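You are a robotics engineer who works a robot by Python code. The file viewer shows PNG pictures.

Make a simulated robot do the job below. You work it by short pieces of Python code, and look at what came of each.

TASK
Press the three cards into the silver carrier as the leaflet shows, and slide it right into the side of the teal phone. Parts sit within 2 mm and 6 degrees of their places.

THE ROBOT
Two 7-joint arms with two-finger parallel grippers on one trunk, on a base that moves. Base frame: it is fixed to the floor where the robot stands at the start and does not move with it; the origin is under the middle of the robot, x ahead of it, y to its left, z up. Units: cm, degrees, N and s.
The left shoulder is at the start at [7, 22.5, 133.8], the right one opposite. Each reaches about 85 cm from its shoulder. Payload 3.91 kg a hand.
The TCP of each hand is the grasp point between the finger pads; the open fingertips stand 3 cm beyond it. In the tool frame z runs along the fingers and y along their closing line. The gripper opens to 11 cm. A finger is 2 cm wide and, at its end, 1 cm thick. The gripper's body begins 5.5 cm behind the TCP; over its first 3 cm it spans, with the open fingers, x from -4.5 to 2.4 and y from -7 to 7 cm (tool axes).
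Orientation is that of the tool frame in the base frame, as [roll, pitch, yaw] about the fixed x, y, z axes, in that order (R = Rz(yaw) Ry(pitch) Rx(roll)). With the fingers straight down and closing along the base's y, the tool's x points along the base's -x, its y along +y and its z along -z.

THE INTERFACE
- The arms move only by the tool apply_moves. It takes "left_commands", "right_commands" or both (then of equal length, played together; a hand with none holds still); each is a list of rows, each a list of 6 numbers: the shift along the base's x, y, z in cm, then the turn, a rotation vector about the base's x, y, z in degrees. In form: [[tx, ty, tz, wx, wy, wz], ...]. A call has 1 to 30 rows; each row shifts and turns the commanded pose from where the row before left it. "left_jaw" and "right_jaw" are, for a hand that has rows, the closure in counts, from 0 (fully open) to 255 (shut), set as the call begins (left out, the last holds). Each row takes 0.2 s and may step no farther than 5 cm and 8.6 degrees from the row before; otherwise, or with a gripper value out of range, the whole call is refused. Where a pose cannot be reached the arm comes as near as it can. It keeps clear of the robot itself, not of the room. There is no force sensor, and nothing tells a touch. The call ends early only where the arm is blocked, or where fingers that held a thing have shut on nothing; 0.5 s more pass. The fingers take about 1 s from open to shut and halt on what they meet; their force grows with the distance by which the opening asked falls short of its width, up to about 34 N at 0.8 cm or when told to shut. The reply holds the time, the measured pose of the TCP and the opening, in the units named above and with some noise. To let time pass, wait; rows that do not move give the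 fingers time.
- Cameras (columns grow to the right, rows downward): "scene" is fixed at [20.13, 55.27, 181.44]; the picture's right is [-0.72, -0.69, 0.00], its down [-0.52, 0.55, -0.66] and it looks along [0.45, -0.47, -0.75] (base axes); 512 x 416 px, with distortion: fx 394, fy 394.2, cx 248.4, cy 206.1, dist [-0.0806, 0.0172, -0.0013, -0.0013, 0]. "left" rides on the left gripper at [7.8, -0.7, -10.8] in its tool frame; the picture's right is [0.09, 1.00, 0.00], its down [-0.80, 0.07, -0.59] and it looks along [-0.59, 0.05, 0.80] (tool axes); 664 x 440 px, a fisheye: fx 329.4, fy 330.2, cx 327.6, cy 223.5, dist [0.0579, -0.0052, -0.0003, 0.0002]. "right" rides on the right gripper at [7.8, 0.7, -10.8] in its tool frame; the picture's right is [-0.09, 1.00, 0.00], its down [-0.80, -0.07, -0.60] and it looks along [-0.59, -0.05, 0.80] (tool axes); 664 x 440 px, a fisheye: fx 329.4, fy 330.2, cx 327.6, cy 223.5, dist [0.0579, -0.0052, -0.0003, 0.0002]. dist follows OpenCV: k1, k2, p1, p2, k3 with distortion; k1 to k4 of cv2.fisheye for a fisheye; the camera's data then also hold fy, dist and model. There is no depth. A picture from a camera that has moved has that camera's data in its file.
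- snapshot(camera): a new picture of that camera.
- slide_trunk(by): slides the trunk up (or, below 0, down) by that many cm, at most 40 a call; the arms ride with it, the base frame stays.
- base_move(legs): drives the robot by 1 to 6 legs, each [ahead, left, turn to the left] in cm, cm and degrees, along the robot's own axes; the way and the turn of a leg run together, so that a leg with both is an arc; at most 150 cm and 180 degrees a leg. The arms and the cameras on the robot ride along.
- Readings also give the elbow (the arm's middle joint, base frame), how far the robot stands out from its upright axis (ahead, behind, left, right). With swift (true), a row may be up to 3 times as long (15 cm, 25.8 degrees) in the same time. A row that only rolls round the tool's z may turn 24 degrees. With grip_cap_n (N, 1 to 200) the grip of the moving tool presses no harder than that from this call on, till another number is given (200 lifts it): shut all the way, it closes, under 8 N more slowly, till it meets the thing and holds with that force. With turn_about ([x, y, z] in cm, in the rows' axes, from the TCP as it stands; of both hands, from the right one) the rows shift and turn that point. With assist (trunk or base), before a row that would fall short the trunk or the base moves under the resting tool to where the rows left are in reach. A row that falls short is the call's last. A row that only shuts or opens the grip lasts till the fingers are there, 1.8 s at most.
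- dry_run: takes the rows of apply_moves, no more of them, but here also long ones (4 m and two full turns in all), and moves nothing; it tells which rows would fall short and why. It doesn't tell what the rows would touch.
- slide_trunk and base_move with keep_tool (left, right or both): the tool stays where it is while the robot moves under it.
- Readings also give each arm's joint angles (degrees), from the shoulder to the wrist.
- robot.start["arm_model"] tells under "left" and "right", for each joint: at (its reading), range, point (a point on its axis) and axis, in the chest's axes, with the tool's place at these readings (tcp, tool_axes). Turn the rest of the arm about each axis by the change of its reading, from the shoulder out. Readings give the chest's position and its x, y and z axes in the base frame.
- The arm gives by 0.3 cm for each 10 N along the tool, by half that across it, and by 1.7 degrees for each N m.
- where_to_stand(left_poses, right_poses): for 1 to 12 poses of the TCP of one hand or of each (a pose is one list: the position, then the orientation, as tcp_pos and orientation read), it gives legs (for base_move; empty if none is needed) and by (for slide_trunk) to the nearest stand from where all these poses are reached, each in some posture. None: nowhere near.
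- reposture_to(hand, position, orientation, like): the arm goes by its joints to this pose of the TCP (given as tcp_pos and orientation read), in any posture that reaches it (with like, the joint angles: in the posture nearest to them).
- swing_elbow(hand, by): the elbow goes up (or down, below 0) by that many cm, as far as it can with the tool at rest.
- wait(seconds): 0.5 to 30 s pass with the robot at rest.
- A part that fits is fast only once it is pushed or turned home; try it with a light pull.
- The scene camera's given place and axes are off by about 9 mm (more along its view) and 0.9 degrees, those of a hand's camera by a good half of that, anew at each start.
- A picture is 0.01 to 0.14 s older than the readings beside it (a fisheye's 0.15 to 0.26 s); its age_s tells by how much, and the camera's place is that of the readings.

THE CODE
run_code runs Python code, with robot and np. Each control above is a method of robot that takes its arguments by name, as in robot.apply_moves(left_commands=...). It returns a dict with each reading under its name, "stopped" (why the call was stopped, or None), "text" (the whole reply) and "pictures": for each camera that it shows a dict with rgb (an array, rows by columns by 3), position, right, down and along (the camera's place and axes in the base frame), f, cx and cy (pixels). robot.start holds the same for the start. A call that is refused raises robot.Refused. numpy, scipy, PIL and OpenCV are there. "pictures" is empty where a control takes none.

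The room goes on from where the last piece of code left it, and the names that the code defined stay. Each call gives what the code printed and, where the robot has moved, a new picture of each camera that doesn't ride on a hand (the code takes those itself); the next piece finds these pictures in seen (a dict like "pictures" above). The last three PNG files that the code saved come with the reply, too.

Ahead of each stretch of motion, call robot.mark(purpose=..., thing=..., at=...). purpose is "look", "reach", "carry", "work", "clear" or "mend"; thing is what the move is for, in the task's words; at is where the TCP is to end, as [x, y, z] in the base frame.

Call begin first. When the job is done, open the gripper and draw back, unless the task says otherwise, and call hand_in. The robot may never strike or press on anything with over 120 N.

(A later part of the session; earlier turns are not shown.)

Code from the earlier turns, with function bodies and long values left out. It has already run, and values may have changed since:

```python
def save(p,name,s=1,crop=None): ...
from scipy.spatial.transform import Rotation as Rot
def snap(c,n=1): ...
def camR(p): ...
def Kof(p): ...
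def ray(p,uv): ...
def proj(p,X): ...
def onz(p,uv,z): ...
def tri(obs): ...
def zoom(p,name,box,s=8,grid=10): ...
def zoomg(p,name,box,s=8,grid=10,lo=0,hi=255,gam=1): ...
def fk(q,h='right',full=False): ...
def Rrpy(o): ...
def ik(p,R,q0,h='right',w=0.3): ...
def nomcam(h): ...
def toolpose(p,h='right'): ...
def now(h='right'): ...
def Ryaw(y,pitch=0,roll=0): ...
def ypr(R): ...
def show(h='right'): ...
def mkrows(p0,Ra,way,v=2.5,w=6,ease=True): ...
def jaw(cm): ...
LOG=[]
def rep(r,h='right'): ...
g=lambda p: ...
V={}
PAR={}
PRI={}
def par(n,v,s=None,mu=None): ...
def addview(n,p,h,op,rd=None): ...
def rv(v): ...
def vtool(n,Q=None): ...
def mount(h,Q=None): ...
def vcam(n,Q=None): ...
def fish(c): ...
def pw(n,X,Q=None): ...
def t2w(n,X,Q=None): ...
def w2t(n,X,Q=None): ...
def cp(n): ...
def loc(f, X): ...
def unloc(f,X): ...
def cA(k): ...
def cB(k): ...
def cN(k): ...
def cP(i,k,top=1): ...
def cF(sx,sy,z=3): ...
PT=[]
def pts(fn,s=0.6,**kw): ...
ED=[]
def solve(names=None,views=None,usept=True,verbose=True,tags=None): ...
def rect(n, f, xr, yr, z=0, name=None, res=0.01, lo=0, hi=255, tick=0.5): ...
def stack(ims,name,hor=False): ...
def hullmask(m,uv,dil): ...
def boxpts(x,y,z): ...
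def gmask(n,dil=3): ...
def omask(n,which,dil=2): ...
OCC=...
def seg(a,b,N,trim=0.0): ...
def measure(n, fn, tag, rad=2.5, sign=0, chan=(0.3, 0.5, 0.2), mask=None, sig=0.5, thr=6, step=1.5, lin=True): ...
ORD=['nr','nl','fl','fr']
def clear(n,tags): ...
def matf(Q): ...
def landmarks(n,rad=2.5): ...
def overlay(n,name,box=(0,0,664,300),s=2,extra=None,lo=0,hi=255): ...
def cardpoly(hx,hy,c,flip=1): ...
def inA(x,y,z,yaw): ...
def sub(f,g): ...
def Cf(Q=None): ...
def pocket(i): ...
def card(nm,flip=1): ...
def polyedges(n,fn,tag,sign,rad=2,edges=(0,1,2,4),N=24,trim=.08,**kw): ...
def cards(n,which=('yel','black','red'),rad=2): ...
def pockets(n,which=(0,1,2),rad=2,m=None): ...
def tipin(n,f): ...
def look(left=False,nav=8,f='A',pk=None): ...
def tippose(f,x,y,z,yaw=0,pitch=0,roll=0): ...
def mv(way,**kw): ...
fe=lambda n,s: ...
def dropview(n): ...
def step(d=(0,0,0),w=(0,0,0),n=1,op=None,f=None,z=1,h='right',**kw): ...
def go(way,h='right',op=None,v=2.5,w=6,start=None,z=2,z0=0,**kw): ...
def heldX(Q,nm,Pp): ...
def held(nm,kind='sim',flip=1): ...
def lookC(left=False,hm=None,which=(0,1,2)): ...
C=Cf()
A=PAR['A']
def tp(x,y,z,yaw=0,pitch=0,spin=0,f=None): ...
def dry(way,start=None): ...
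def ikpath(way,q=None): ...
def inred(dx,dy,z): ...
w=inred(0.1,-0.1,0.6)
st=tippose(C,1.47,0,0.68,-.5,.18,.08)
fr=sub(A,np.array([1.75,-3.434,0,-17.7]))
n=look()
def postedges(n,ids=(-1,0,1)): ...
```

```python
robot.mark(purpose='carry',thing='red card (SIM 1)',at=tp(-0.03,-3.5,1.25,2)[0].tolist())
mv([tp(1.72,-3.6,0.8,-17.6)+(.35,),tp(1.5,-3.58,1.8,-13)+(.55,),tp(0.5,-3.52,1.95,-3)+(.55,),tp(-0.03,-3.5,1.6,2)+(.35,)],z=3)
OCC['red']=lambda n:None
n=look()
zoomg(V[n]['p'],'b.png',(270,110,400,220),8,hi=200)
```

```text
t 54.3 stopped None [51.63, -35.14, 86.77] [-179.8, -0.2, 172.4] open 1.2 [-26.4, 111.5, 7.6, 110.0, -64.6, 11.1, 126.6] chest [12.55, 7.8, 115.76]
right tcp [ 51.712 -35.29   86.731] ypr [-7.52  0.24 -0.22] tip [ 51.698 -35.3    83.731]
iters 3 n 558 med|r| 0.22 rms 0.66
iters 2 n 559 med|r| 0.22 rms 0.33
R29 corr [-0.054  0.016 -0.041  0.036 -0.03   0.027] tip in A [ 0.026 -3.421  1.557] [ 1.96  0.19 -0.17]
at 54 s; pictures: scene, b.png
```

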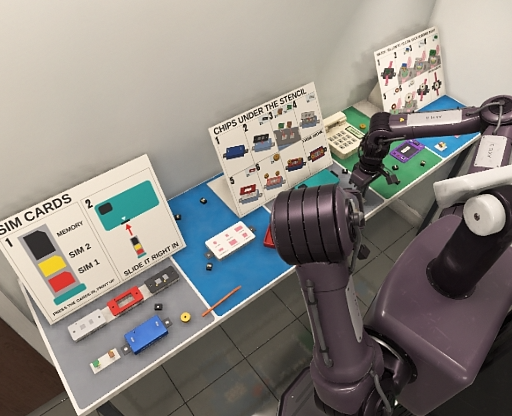

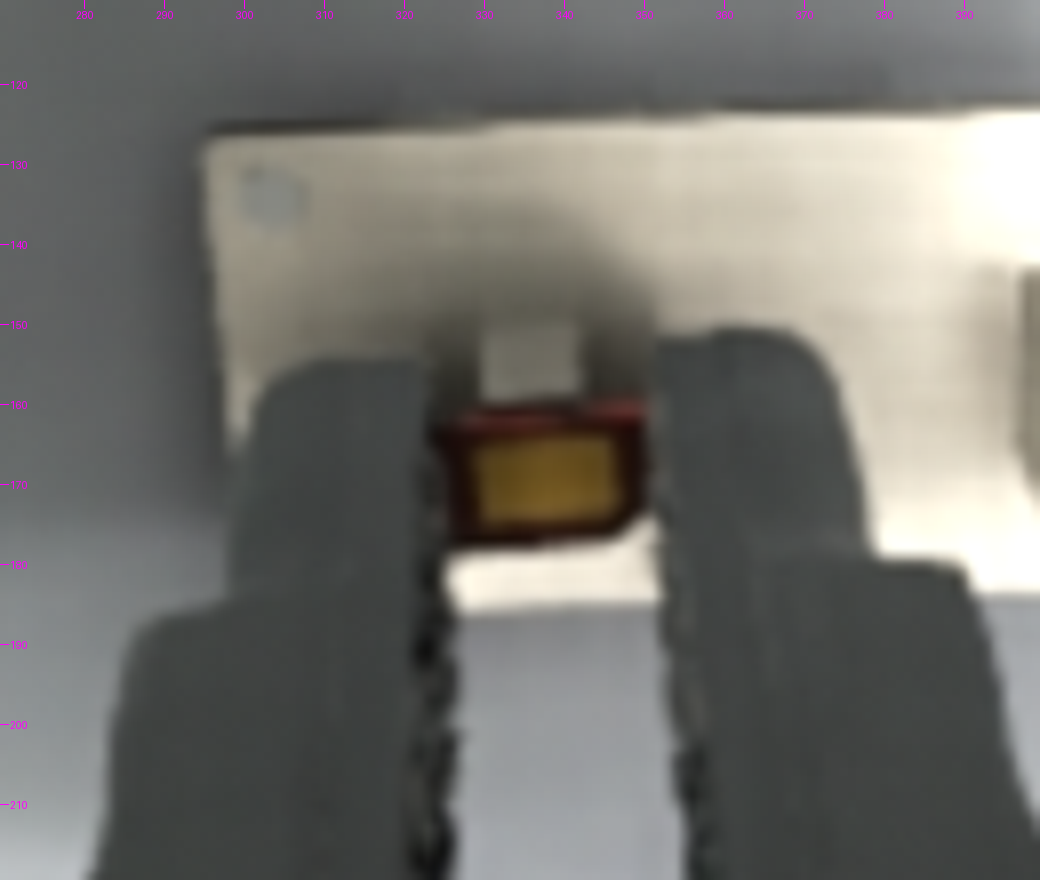

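```python
step((-0.04,-0.06,-0.3),n=2,z=2,f=A);n=look()
p,_=tipin(n,A)
if abs(p[0]+.03)<.13 and abs(p[1]+3.5)<.12 and p[2]<1.33:
    step(op=2.4,z=3);n=look()
zoomg(V[n]['p'],'b.png',(270,110,400,220),8,hi=200)
```

```text
t 55.2 stopped None [51.56, -35.32, 86.51] [-179.8, -0.2, 172.4] open 1.2 [-26.8, 111.4, 7.5, 109.8, -64.3, 10.8, 126.4] chest [12.54, 7.8, 115.76]
right tcp [ 51.556 -35.371  86.587] ypr [-7.57  0.26 -0.19] tip [ 51.542 -35.379  83.587]
iters 3 n 553 med|r| 0.24 rms 0.96
iters 2 n 555 med|r| 0.25 rms 0.38
R30 corr [ 0.043  0.021 -0.125  0.031 -0.014  0.038] tip in A [ 0.03  -3.546  1.271] [ 1.94  0.22 -0.16]
t 56.6 stopped None [51.61, -35.32, 86.5] [-179.9, -0.3, 172.4] open 2.38 [-27.1, 111.5, 7.7, 109.6, -64.2, 11.0, 126.4] chest [12.54, 7.79, 115.76]
right tcp [ 51.586 -35.336  86.633] ypr [-7.49  0.29 -0.12] tip [ 51.57  -35.34   83.633]
iters 3 n 559 med|r| 0.24 rms 1.1
iters 2 n 559 med|r| 0.24 rms 0.36
R31 corr [ 0.05   0.003 -0.145 -0.007  0.004 -0.013] tip in A [ 0.072 -3.537  1.269] [ 1.93  0.3  -0.12]
at 57 s; pictures: scene, b.png
```

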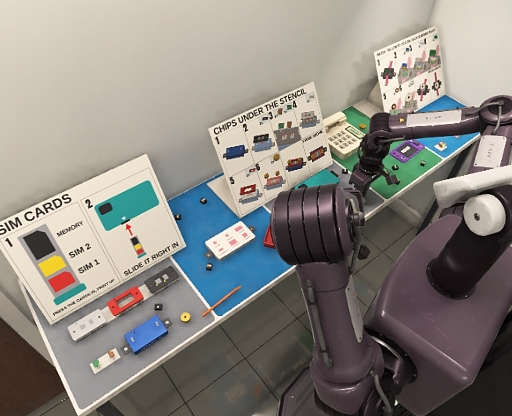

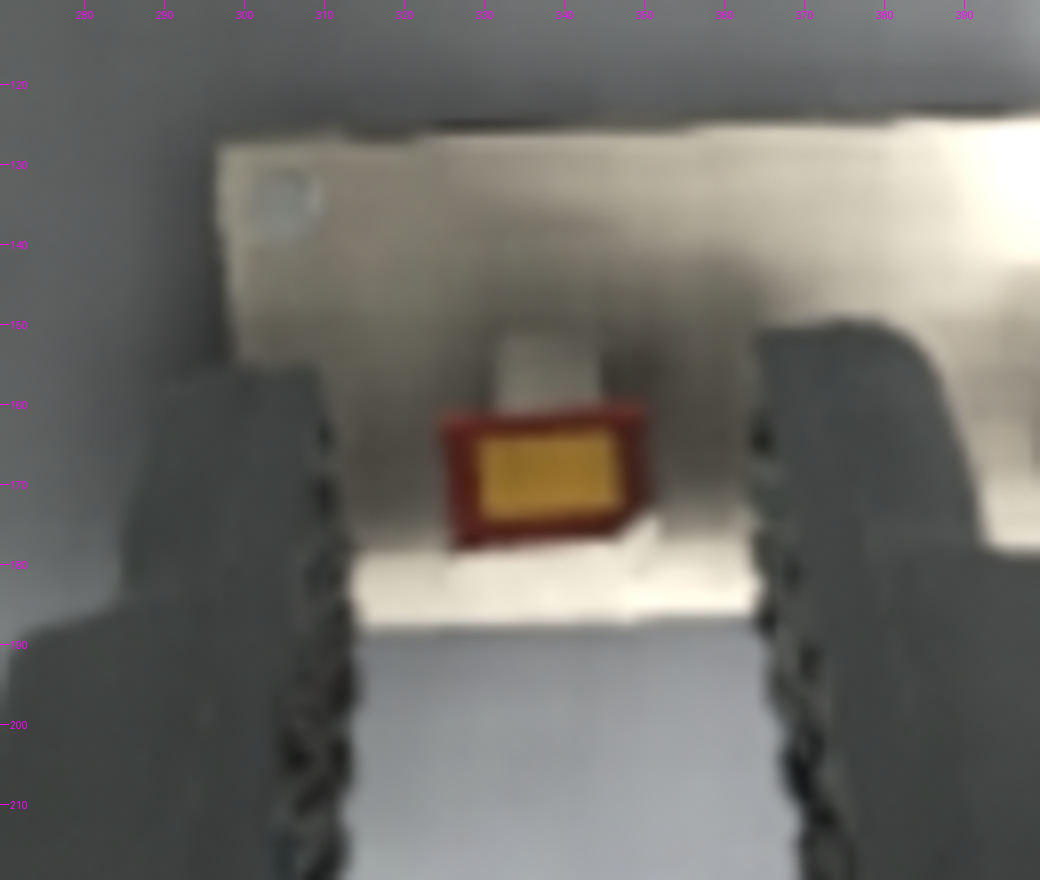

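```python
robot.mark(purpose='reach',thing='red card (SIM 1)',at=tp(0.5,-3.54,1.1,2,-80)[0].tolist())
way=[tp(0.07,-3.54,2.3,2,-3)+(.6,),tp(0.3,-3.54,3.2,2,-40)]
print(dry(way+[tp(0.5,-3.54,3.0,2,-80),tp(0.5,-3.54,1.1,2,-80)]))
mv(way,w=4.5,z=3);n=look(True)
overlay(n,'a.png');zoom(V['L'+n[1:]]['p'],'b.png',(0,100,160,260),6)
```

```text
every row is in reach
t 59.5 stopped None [50.08, -35.1, 87.71] [-179.7, 40.0, 172.4] open 2.38 [20.7, 121.7, -63.0, 135.1, -5.8, -20.3, 111.2] chest [12.53, 7.59, 115.88]
right tcp [ 49.943 -35.145  87.789] ypr [ -7.61 -40.03  -0.27] tip [ 51.854 -35.415  85.492]
iters 7 n 494 med|r| 0.55 rms 1.44
iters 4 n 531 med|r| 0.62 rms 0.77
iters 3 n 178 med|r| 0.24 rms 0.68
iters 2 n 175 med|r| 0.25 rms 0.39
R32 corr [-0.058 -0.047 -0.145  0.198  0.236  0.157] tip in A [ 0.307 -3.597  3.145] [  1.9  -39.75  -0.07]
at 60 s; pictures: scene, a.png, b.png
```

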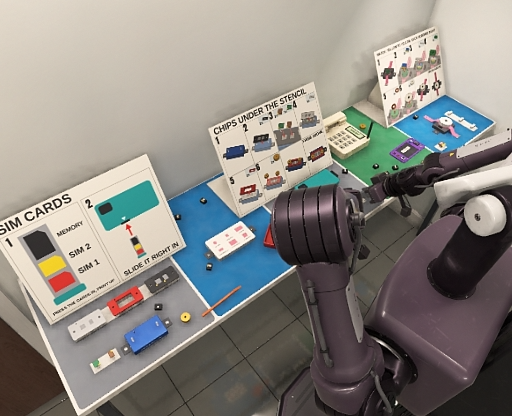

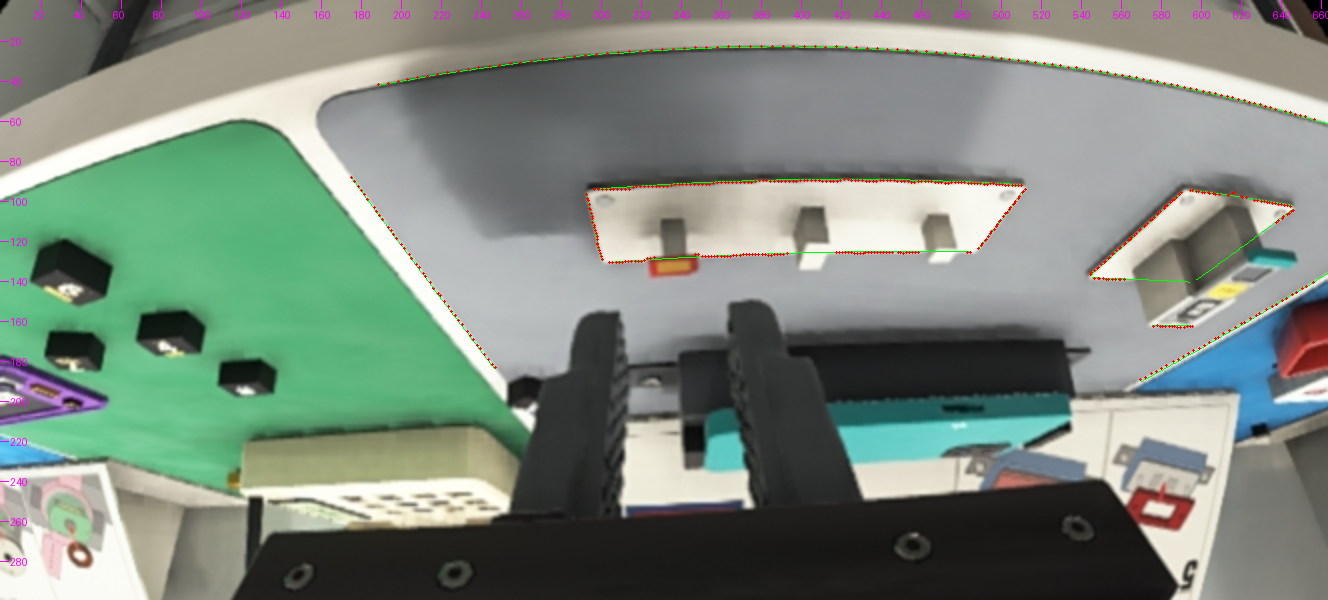

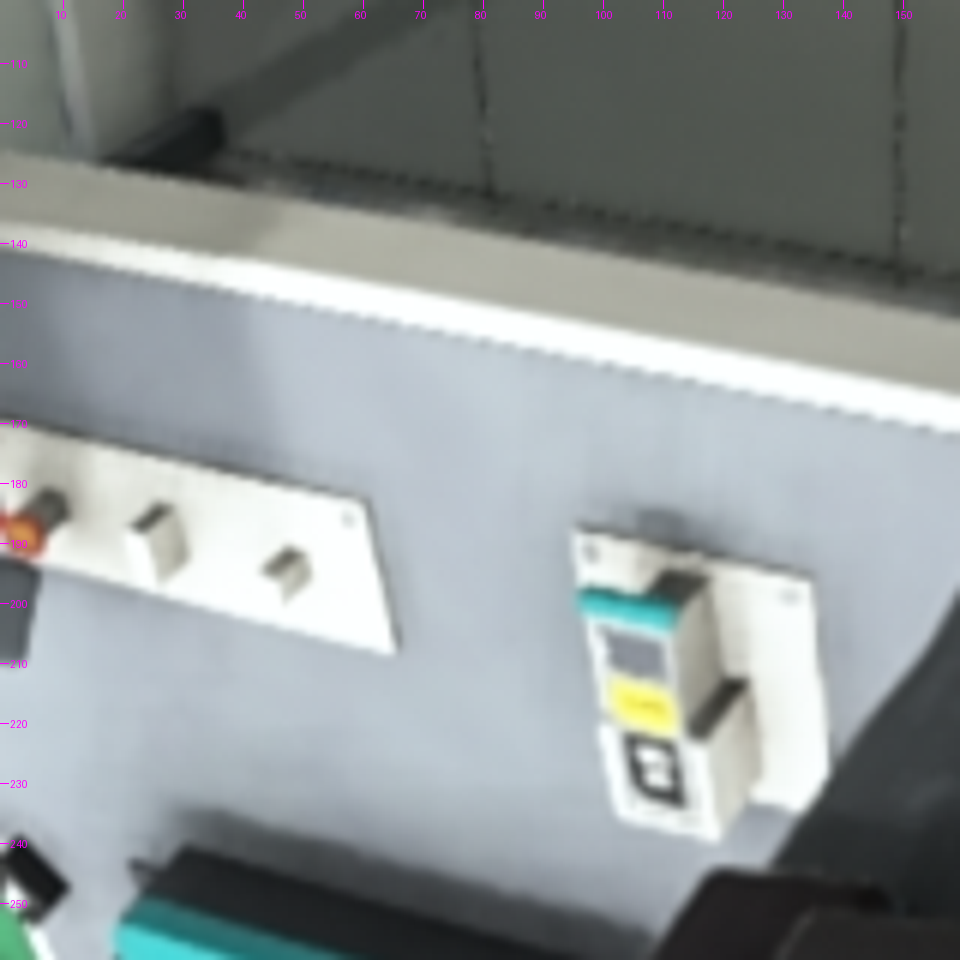

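```python
par('matz',[-.1],.2);par('fz',[0.],.15)
def cF(sx,sy,z=3): return lambda Q,n: t2w(n,[sx*Q['fing'][0],sy*(V[n]['op']/2+Q['fing'][1]),z+Q['fz'][0]],Q)
PT[:]=[o for o in PT if not(o[3] in(.3,.7))]
pts(cF(1,-1),.3,R0=(222.7,163.8),R3=(303.4,155.4),L3=(218.3,156));pts(cF(1,1),.3,R0=(452.3,146.2),R3=(370.2,150.3),L3=(438.2,173),R4=(360.4,151.0))
pts(cF(-1,-1),.7,R0=(232,196.3),L3=(221.2,188.5));pts(cF(-1,1),.7,R0=(448,180.3),L3=(430,206))
def Mf(Q,x,y,z=0): return loc(matf(Q),[x,y,z])
nearmat=lambda Q,n:seg(Mf(Q,Q['mat'][0],Q['mat'][1],Q['matz'][0]),Mf(Q,Q['mat'][0],Q['mat'][2],Q['matz'][0]),150,1.8)
def fixmat():
    for i,o in enumerate(ED):
        if o[6]=='mat' and len(o[1](PAR,o[0]))==150: ED[i]=(o[0],nearmat)+o[2:]
_lm=landmarks
def landmarks(n,rad=2.5): _lm(n,rad);fixmat()
fixmat()
ED[:]=[o for o in ED if o[6] not in('held','red','yel','black','pk')]
for k in ('R10','R11','R13','R14','R15','R16','R17','R20','R21','R23','R24','R25','R28','R30'): PRI['v_'+k]=(np.zeros(6),np.array([.2]*3+[.2]*3))
GL=lambda:[k for k in PAR if k.startswith('v_') or k in('m_right','m_left','fing','fz','A','Asz','B','Bsz','nest','posts','mat','matz')]
PRI['Asz']=(np.array([1.75,5.5]),np.array([.02,.005]));PRI['Bsz']=(np.array([2.75,2.5]),np.array([.02,.005]))
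solve(GL(),verbose=False);landmarks('R32',2);postedges('R32')
solve(GL(),verbose=['m_right','fing','fz','A','Asz','B','Bsz','nest','posts','mat','matz'])
for k in V:
    if k[0]=='R': print(k,PAR['v_'+k].round(2),*tipin(k,PAR['A']))
overlay('R32','a.png',(270,70,530,150),5);zoom(V['R32']['p'],'b.png',(420,160,550,240),11)
```

```text
iters 4 n 18743 med|r| 0.19 rms 0.34
m_right [-0.339 -0.477 -0.527  0.308 -0.363  0.059] +- [0.024 0.011 0.067 0.023 0.026 0.045]
fing [0.952 0.088] +- [0.012 0.012]
A [ 52.157 -31.839  82.349  -9.683] +- [0.027 0.016 0.067 0.046]
Asz [1.74  5.496] +- [0.001 0.003]
B [ 54.846 -19.096  82.332  -9.688] +- [0.028 0.015 0.067 0.052]
Bsz [2.749 2.493] +- [0.002 0.002]
nest [-0.31   1.95   1.142  2.099] +- [0.033 0.009 0.021 0.013]
posts [-0.046  3.506  0.301  0.342  0.651  1.114] +- [0.003 0.003 0.001 0.002 0.003 0.004]
mat [ -5.64  -10.854  22.86   -0.284  -0.016] +- [0.003 0.008 0.014 0.006 0.013]
matz [-0.107] +- [0.008]
fz [-0.108] +- [0.075]
iters 2 n 18807 med|r| 0.19 rms 0.34
R0 [ 0.01  0.03 -0.01 -0.01  0.01  0.05] [-20.642 -13.668  31.436] [9.73 0.06 0.08]
R1 [ 0.01  0.07  0.1   0.06 -0.04 -0.  ] [-9.733 -3.508 31.463] [9.92 0.19 0.08]
R2 [ 0.05  0.07  0.12  0.04 -0.02  0.03] [-9.906 -3.591 13.579] [9.85 0.12 0.05]
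R3 [-0.12 -0.07  0.05 -0.03  0.01  0.05] [0.921 4.532 5.144] [-0.2  -0.25  0.05]
R4 [ 0.   -0.02 -0.05 -0.02  0.08  0.05] [1.474 3.896 0.139] [0.77 0.25 0.19]
R6 [ 0.   -0.03  0.04 -0.11  0.    0.02] [ 1.468  3.984 -0.017] [ 1.27  0.01 -0.01]
R9 [-0.02 -0.02  0.02 -0.05 -0.03  0.02] [1.421 3.918 0.201] [1.27 0.04 0.03]
R10 [ 0.09 -0.07 -0.   -0.09 -0.02 -0.  ] [ 1.454  3.845 -0.018] [ 1.26 -0.03 -0.  ]
R11 [-0.01 -0.05 -0.04 -0.08  0.03  0.  ] [ 1.486  3.735 -0.017] [ 1.24 -0.02  0.01]
R12 [-0.01  0.04  0.02  0.04 -0.01 -0.05] [ 0.361 13.042  2.4  ] [0.12 0.12 0.01]
R13 [ 0.04 -0.01 -0.05  0.04 -0.   -0.08] [ 0.374 12.946  2.159] [0.12 0.12 0.01]
R14 [-0.01  0.03 -0.03 -0.    0.01 -0.08] [ 0.375 13.008  2.176] [ 0.14 -0.03 -0.15]
R15 [-0.06 -0.04 -0.11 -0.01  0.02 -0.09] [-0.24  12.945  2.689] [0.11 0.22 0.04]
R16 [ 0.05 -0.   -0.03  0.02  0.03 -0.07] [-0.283 13.06   2.174] [0.09 0.29 0.04]
R17 [ 0.04  0.08 -0.05 -0.02  0.06  0.01] [-0.27  13.074  2.034] [ 0.12  0.22 -0.  ]
R18 [-0.06  0.1   0.05  0.02  0.02 -0.03] [ 0.21  12.763  3.319] [0.11 0.27 0.12]
R19 [-0.   -0.05  0.02  0.01  0.04 -0.03] [1.855 0.746 0.405] [ 0.13 -0.05 -0.21]
R20 [ 0.01  0.04 -0.04  0.03  0.06  0.09] [ 1.816  0.987 -0.011] [ 0.59  0.   -0.15]
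R21 [ 0.03  0.02 -0.09  0.04 -0.02  0.01] [ 1.788  1.019 -0.013] [0.68 0.12 0.01]
R22 [ 0.03 -0.   -0.04 -0.01 -0.01  0.01] [ 1.978 12.982  2.531] [ 0.11 -0.48  0.2 ]
R23 [-0.04 -0.03 -0.08 -0.02 -0.01 -0.07] [ 1.859 13.009  2.139] [-0.35 -0.05 -0.13]
R24 [-0.04 -0.03 -0.09 -0.05 -0.03  0.07] [ 1.141 13.014  2.582] [-0.32  0.16  0.05]
R25 [-0.01 -0.03  0.01 -0.04 -0.02  0.02] [ 1.114 12.913  2.029] [-0.36  0.12  0.06]
R26 [ 0.06 -0.   -0.04  0.03 -0.01 -0.03] [ 1.917 -3.588  0.471] [-17.35  -0.31  -0.09]
R27 [-0.02 -0.02 -0.01 -0.03  0.01  0.01] [ 1.714 -3.598 -0.012] [-17.3   -0.31  -0.02]
R28 [-0.02  0.01 -0.05  0.02  0.07  0.01] [ 1.731 -3.608 -0.012] [-17.44  -0.22  -0.02]
R29 [-0.04  0.01  0.01  0.01 -0.03  0.02] [ 0.038 -3.419  1.411] [ 2.15  0.19 -0.2 ]
R30 [ 0.06  0.01 -0.08  0.   -0.01  0.03] [ 0.043 -3.545  1.125] [ 2.13  0.22 -0.19]
R31 [ 0.06 -0.   -0.09 -0.04  0.01 -0.02] [ 0.085 -3.536  1.123] [ 2.12  0.3  -0.15]
R32 [-0.04 -0.04 -0.05 -0.01 -0.01  0.06] [ 0.329 -3.586  3.055] [  2.15 -40.02  -0.29]
at 60 s; pictures: a.png, b.png
```

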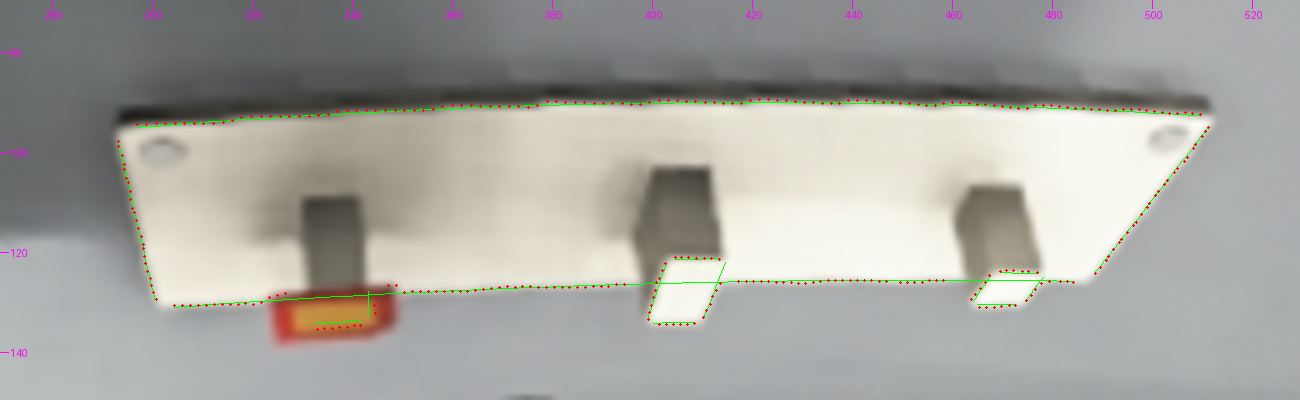

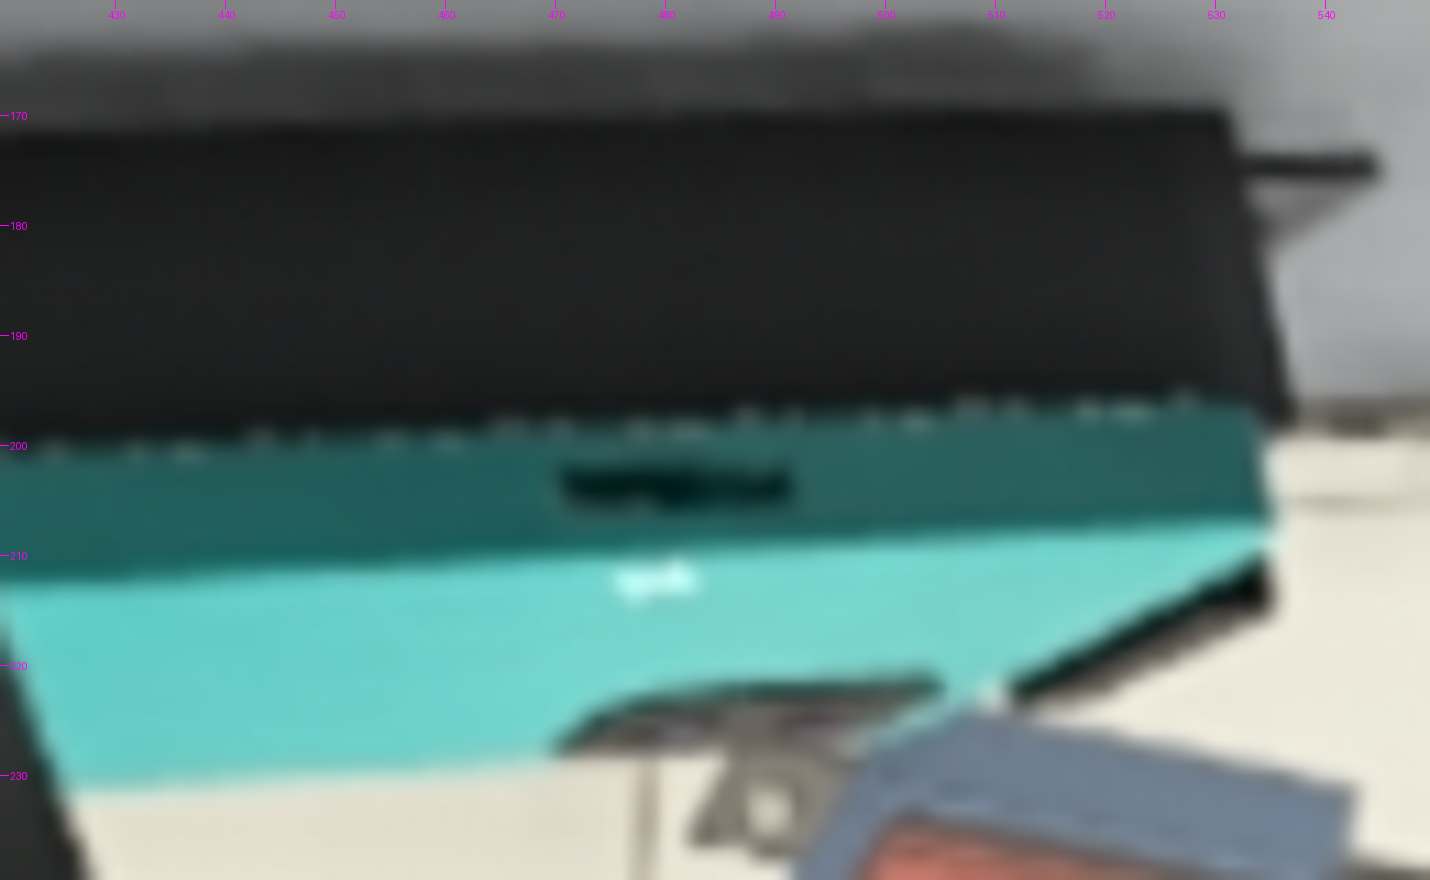

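```python
Z0=-0.015;A=PAR['A']
for th in (85,83,80):
    way=[tp(0.6,-3.54,2.8,2,-th),tp(0.64,-3.54,1.1,2,-th),tp(-1,-3.54,4,2,-th),tp(-1,-3.54,4,2,-th,-90),tp(-1,-3.54,4,2,-th,-180),tp(0.64,-3.54,1.1,2,-th,-180)]
    d=dry(way);print(th,d)
    if d.startswith('every'): break
TH=th
mv([tp(0.6,-3.54,2.8,2,-TH)],w=4,z=3)
print(LOG[-1]['text'])
def rtip(f=None):
    r=LOG[-1];t,R=now();t=(t+r['right_tcp_pos'])/2;R=Rot.from_matrix([R,Rrpy(r['right_orientation'])]).mean().as_matrix()
    f=A if f is None else f
    print('tip',unloc(f,t+3*R[:,2]).round(3),'z axis',unloc(np.r_[0,0,0,f[3]],R[:,2]).round(3),'y axis',unloc(np.r_[0,0,0,f[3]],R[:,1]).round(3));return t,R
st=rtip()
Ra=snap('right',4);La=snap('left',6);Sa=snap('scene',6)
save(Ra,'a.png',2);zoom(La,'b.png',(0,80,160,260),6);zoom(Sa,'c.png',(330,130,470,240),8)
```

```text
85 right hand would fall short: row 3, 4, 5 (row 3: joint 5 at its end (1 is at the shoulder); short by 0.8 cm and 0.0 degrees; another posture of the arm reaches the last pose; with assist the robot looks for a place from which the rows are in reach)
83 every row is in reach
t 62.5 stopped None [49.12, -35.04, 85.32] [179.0, 83.1, 171.6] open 2.38 [14.0, 90.0, -97.1, 117.9, 81.3, -13.3, 63.0] chest [12.52, 7.58, 115.88]
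right tcp [ 48.968 -34.972  85.559] ypr [ -9.36 -83.03   1.77] tip [ 51.92  -35.364  85.195]
time: 62.5
left_tcp_pos: [42.64, 3.31, 97.31]
left_orientation: [179.9, -0.1, -179.8]
left_opening: 11.02
left_joint angles: [151.5, -3.6, -121.2, 121.7, -28.0, 36.2, -141.4]
left_elbow: [34.48, 26.84, 141.6]
right_tcp_pos: [49.12, -35.04, 85.32]
right_orientation: [179.0, 83.1, 171.6]
right_opening: 2.38
right_joint angles: [14.0, 90.0, -97.1, 117.9, 81.3, -13.3, 63.0]
right_elbow: [19.76, -44.49, 113.42]
right joints allow a turn about the tool's z of: [110.0, -230.0]
trunk travel left (down, up): [-65.3, 28.7]
robot x, y, heading: [12.07, 8.32, 0.3]
stands out: [40.1, 26.5, 28.4, 59.3]
chest position: [12.52, 7.58, 115.88]
chest axes: [[1.0, 0.0032, -0.0022], [-0.0032, 1.0, 0.0023], [0.0022, -0.0023, 1.0]]
tip [[ 0.44  -3.531  2.729]] z axis [[ 0.992  0.038 -0.121]] y axis [[-0.038  0.999  0.003]]
at 63 s; pictures: scene, a.png, b.png, c.png
```

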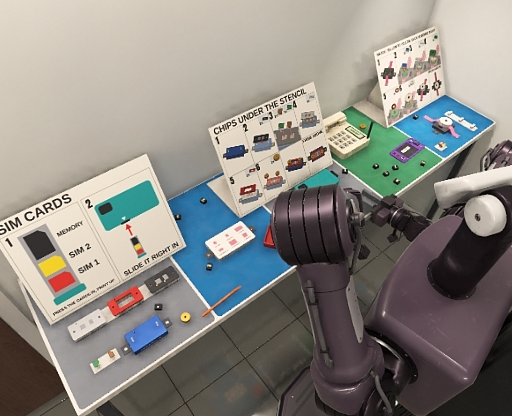

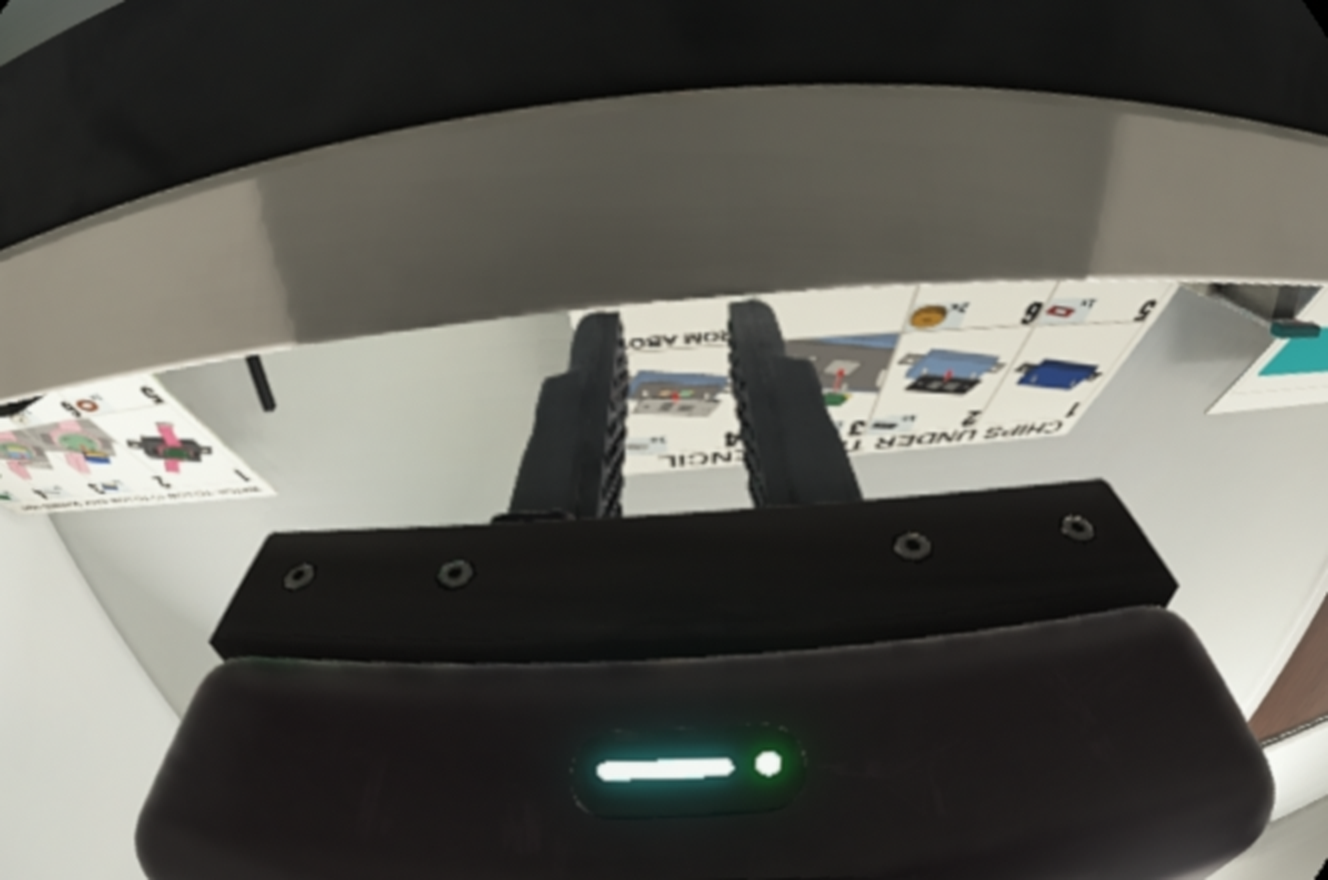

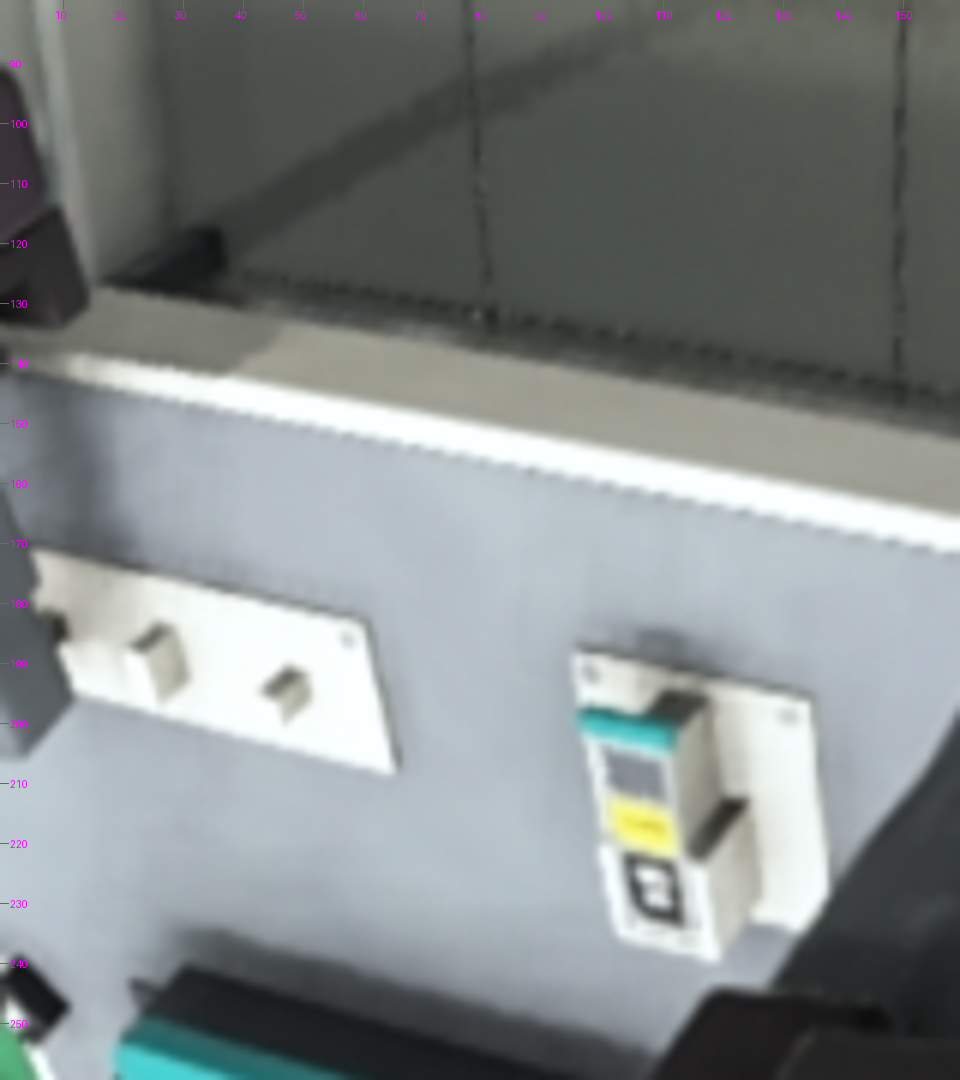

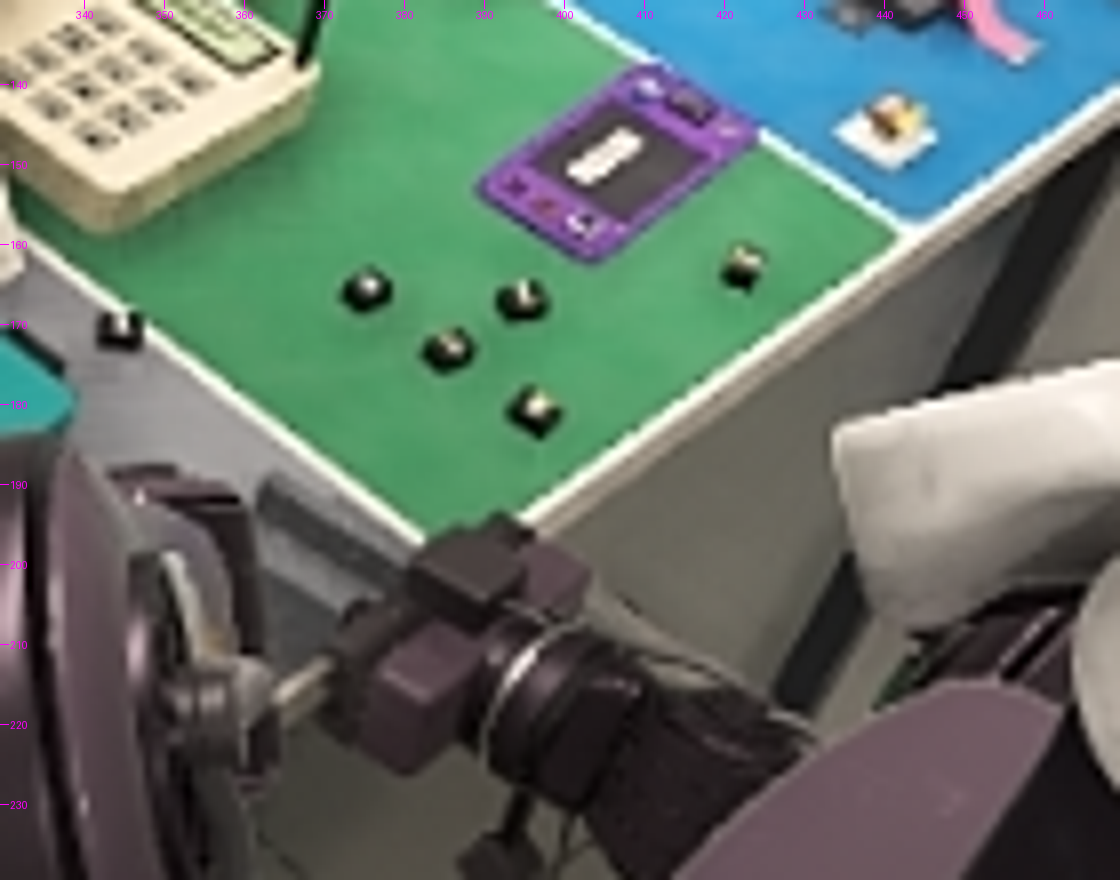

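```python
r=LOG[-1];addview('Ra',Ra,'right',2.38,(r['right_tcp_pos'],r['right_orientation']))
print('cap predicted',pw('Ra',loc(Cf(),[[-2.3,-.92,-.08],[-2.3,.92,-.08],[-1.9,-.92,-.08]])).round(1))
zoom(Ra,'a.png',(590,130,664,190),10);dropview('Ra')
step((0.14,-0.01,-1.65),n=6,z=2,f=A);st=rtip()
La=snap('left',6);zoom(La,'b.png',(0,110,100,220),8)
```

```text
cap predicted [[638.3 163.7]
 [658.1 163.3]
 [633.1 160.9]]
t 64.2 stopped None [49.05, -34.95, 83.82] [178.9, 83.1, 171.6] open 2.38 [13.6, 87.1, -97.2, 115.0, 82.0, -13.3, 63.2] chest [12.52, 7.58, 115.88]
right tcp [ 48.988 -35.     84.036] ypr [ -9.15 -83.06   1.66] tip [ 51.941 -35.388  83.674]
tip [[ 0.41  -3.5    1.218]] z axis [[ 0.992  0.04  -0.12 ]] y axis [[-0.04   0.999  0.003]]
at 64 s; pictures: scene, a.png, b.png
```

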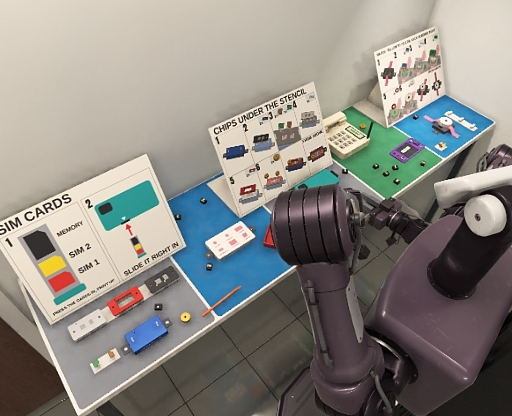

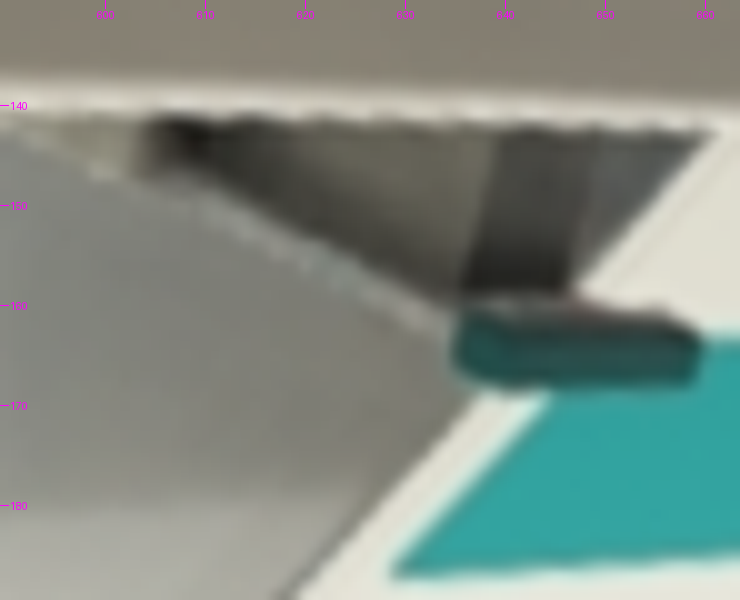

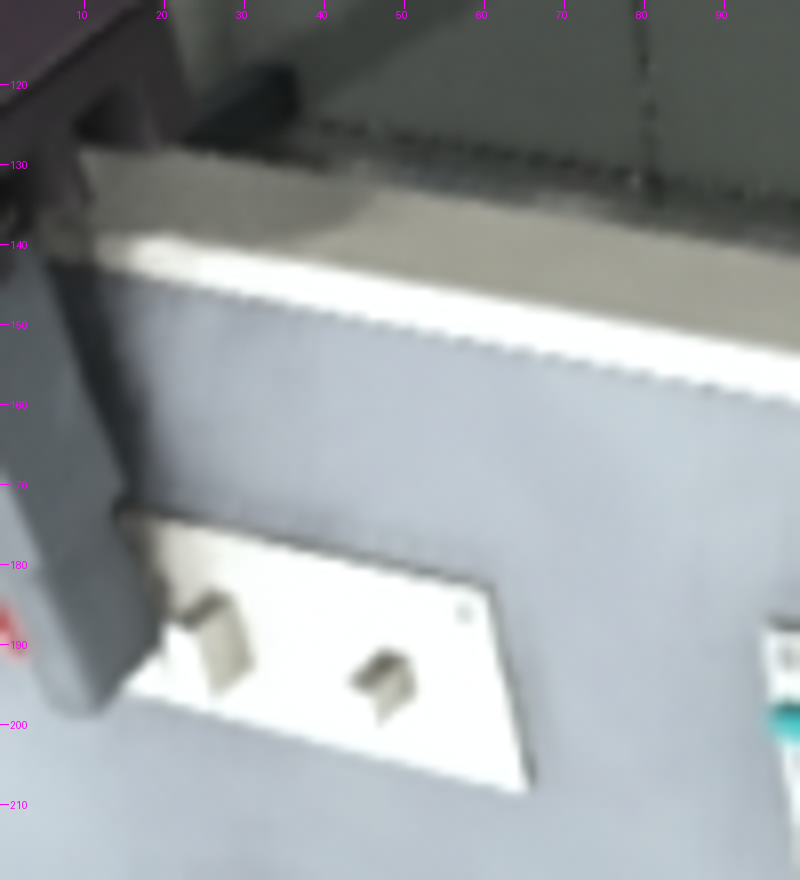

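```python
step((0.08,-0.02,-0.05),f=A,op=0,z=2,grip_cap_n=4);st=rtip()
La=snap('left',6);zoom(La,'b.png',(0,110,100,220),8)
```

```text
t 66.0 stopped None [49.19, -35.0, 83.71] [179.5, 83.1, 172.0] open 1.21 [13.6, 86.9, -97.1, 114.5, 81.9, -13.3, 63.3] chest [12.52, 7.58, 115.88]
right tcp [ 49.092 -35.142  83.861] ypr [ -7.85 -83.13   0.29] tip [ 52.044 -35.534  83.502]
tip [[ 0.547 -3.582  1.077]] z axis [[ 0.992  0.037 -0.12 ]] y axis [[-0.037  0.999  0.001]]
at 66 s; pictures: scene, b.png
```

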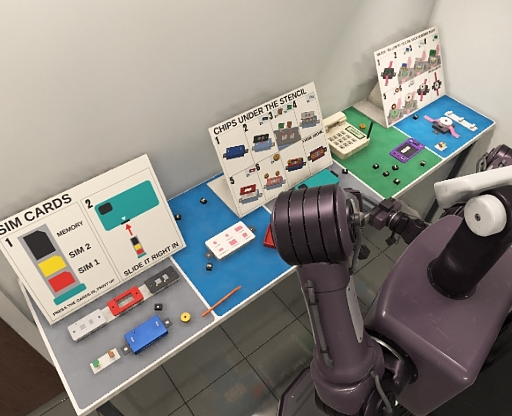

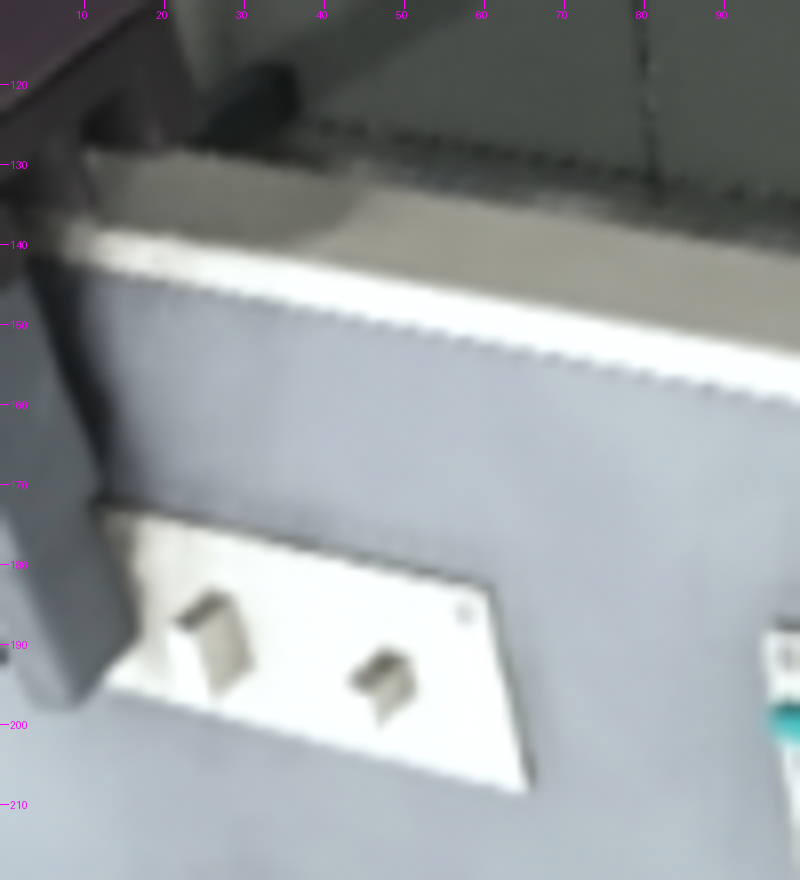

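```python
robot.mark(purpose='work',thing='red card (SIM 1)',at=tp(0.5,-3.5,3.0,2,-TH,-180)[0].tolist())
t,R=st;up=np.array([0,0,1.])
way=[(t+up*.7,R,.35),(t+up*2.1,R,.7),(t+up*2.3,R@rv([0,0,-90])),(t+up*2.1,R@rv([0,0,-180]))]
print(dry(way,st))
go(way,start=st,w=8.2,z=3);st=rtip()
n=look();overlay(n,'a.png',(0,0,664,440));zoom(V[n]['p'],'b.png',(270,110,400,260),7)
```

```text
every row is in reach
t 72.1 stopped None [49.43, -35.03, 85.95] [-177.4, -83.0, -10.2] open 1.21 [9.1, 91.0, -91.7, 119.0, 80.8, -13.5, -116.7] chest [12.52, 7.58, 115.88]
right tcp [ 49.219 -35.051  85.954] ypr [169.55  82.92  -2.66] tip [ 52.169 -35.453  85.584]
tip [[ 0.722 -3.528  3.236]] z axis [[ 0.992  0.035 -0.122]] y axis [[ 0.034 -0.999 -0.006]]
iters 3 n 291 med|r| 0.26 rms 0.81
iters 2 n 293 med|r| 0.22 rms 0.4
R33 corr [-0.014 -0.058  0.011 -0.055 -0.001 -0.041] tip in A [ 0.718 -3.59   3.248] [179.76  82.97  -2.19]
at 72 s; pictures: scene, a.png, b.png
```

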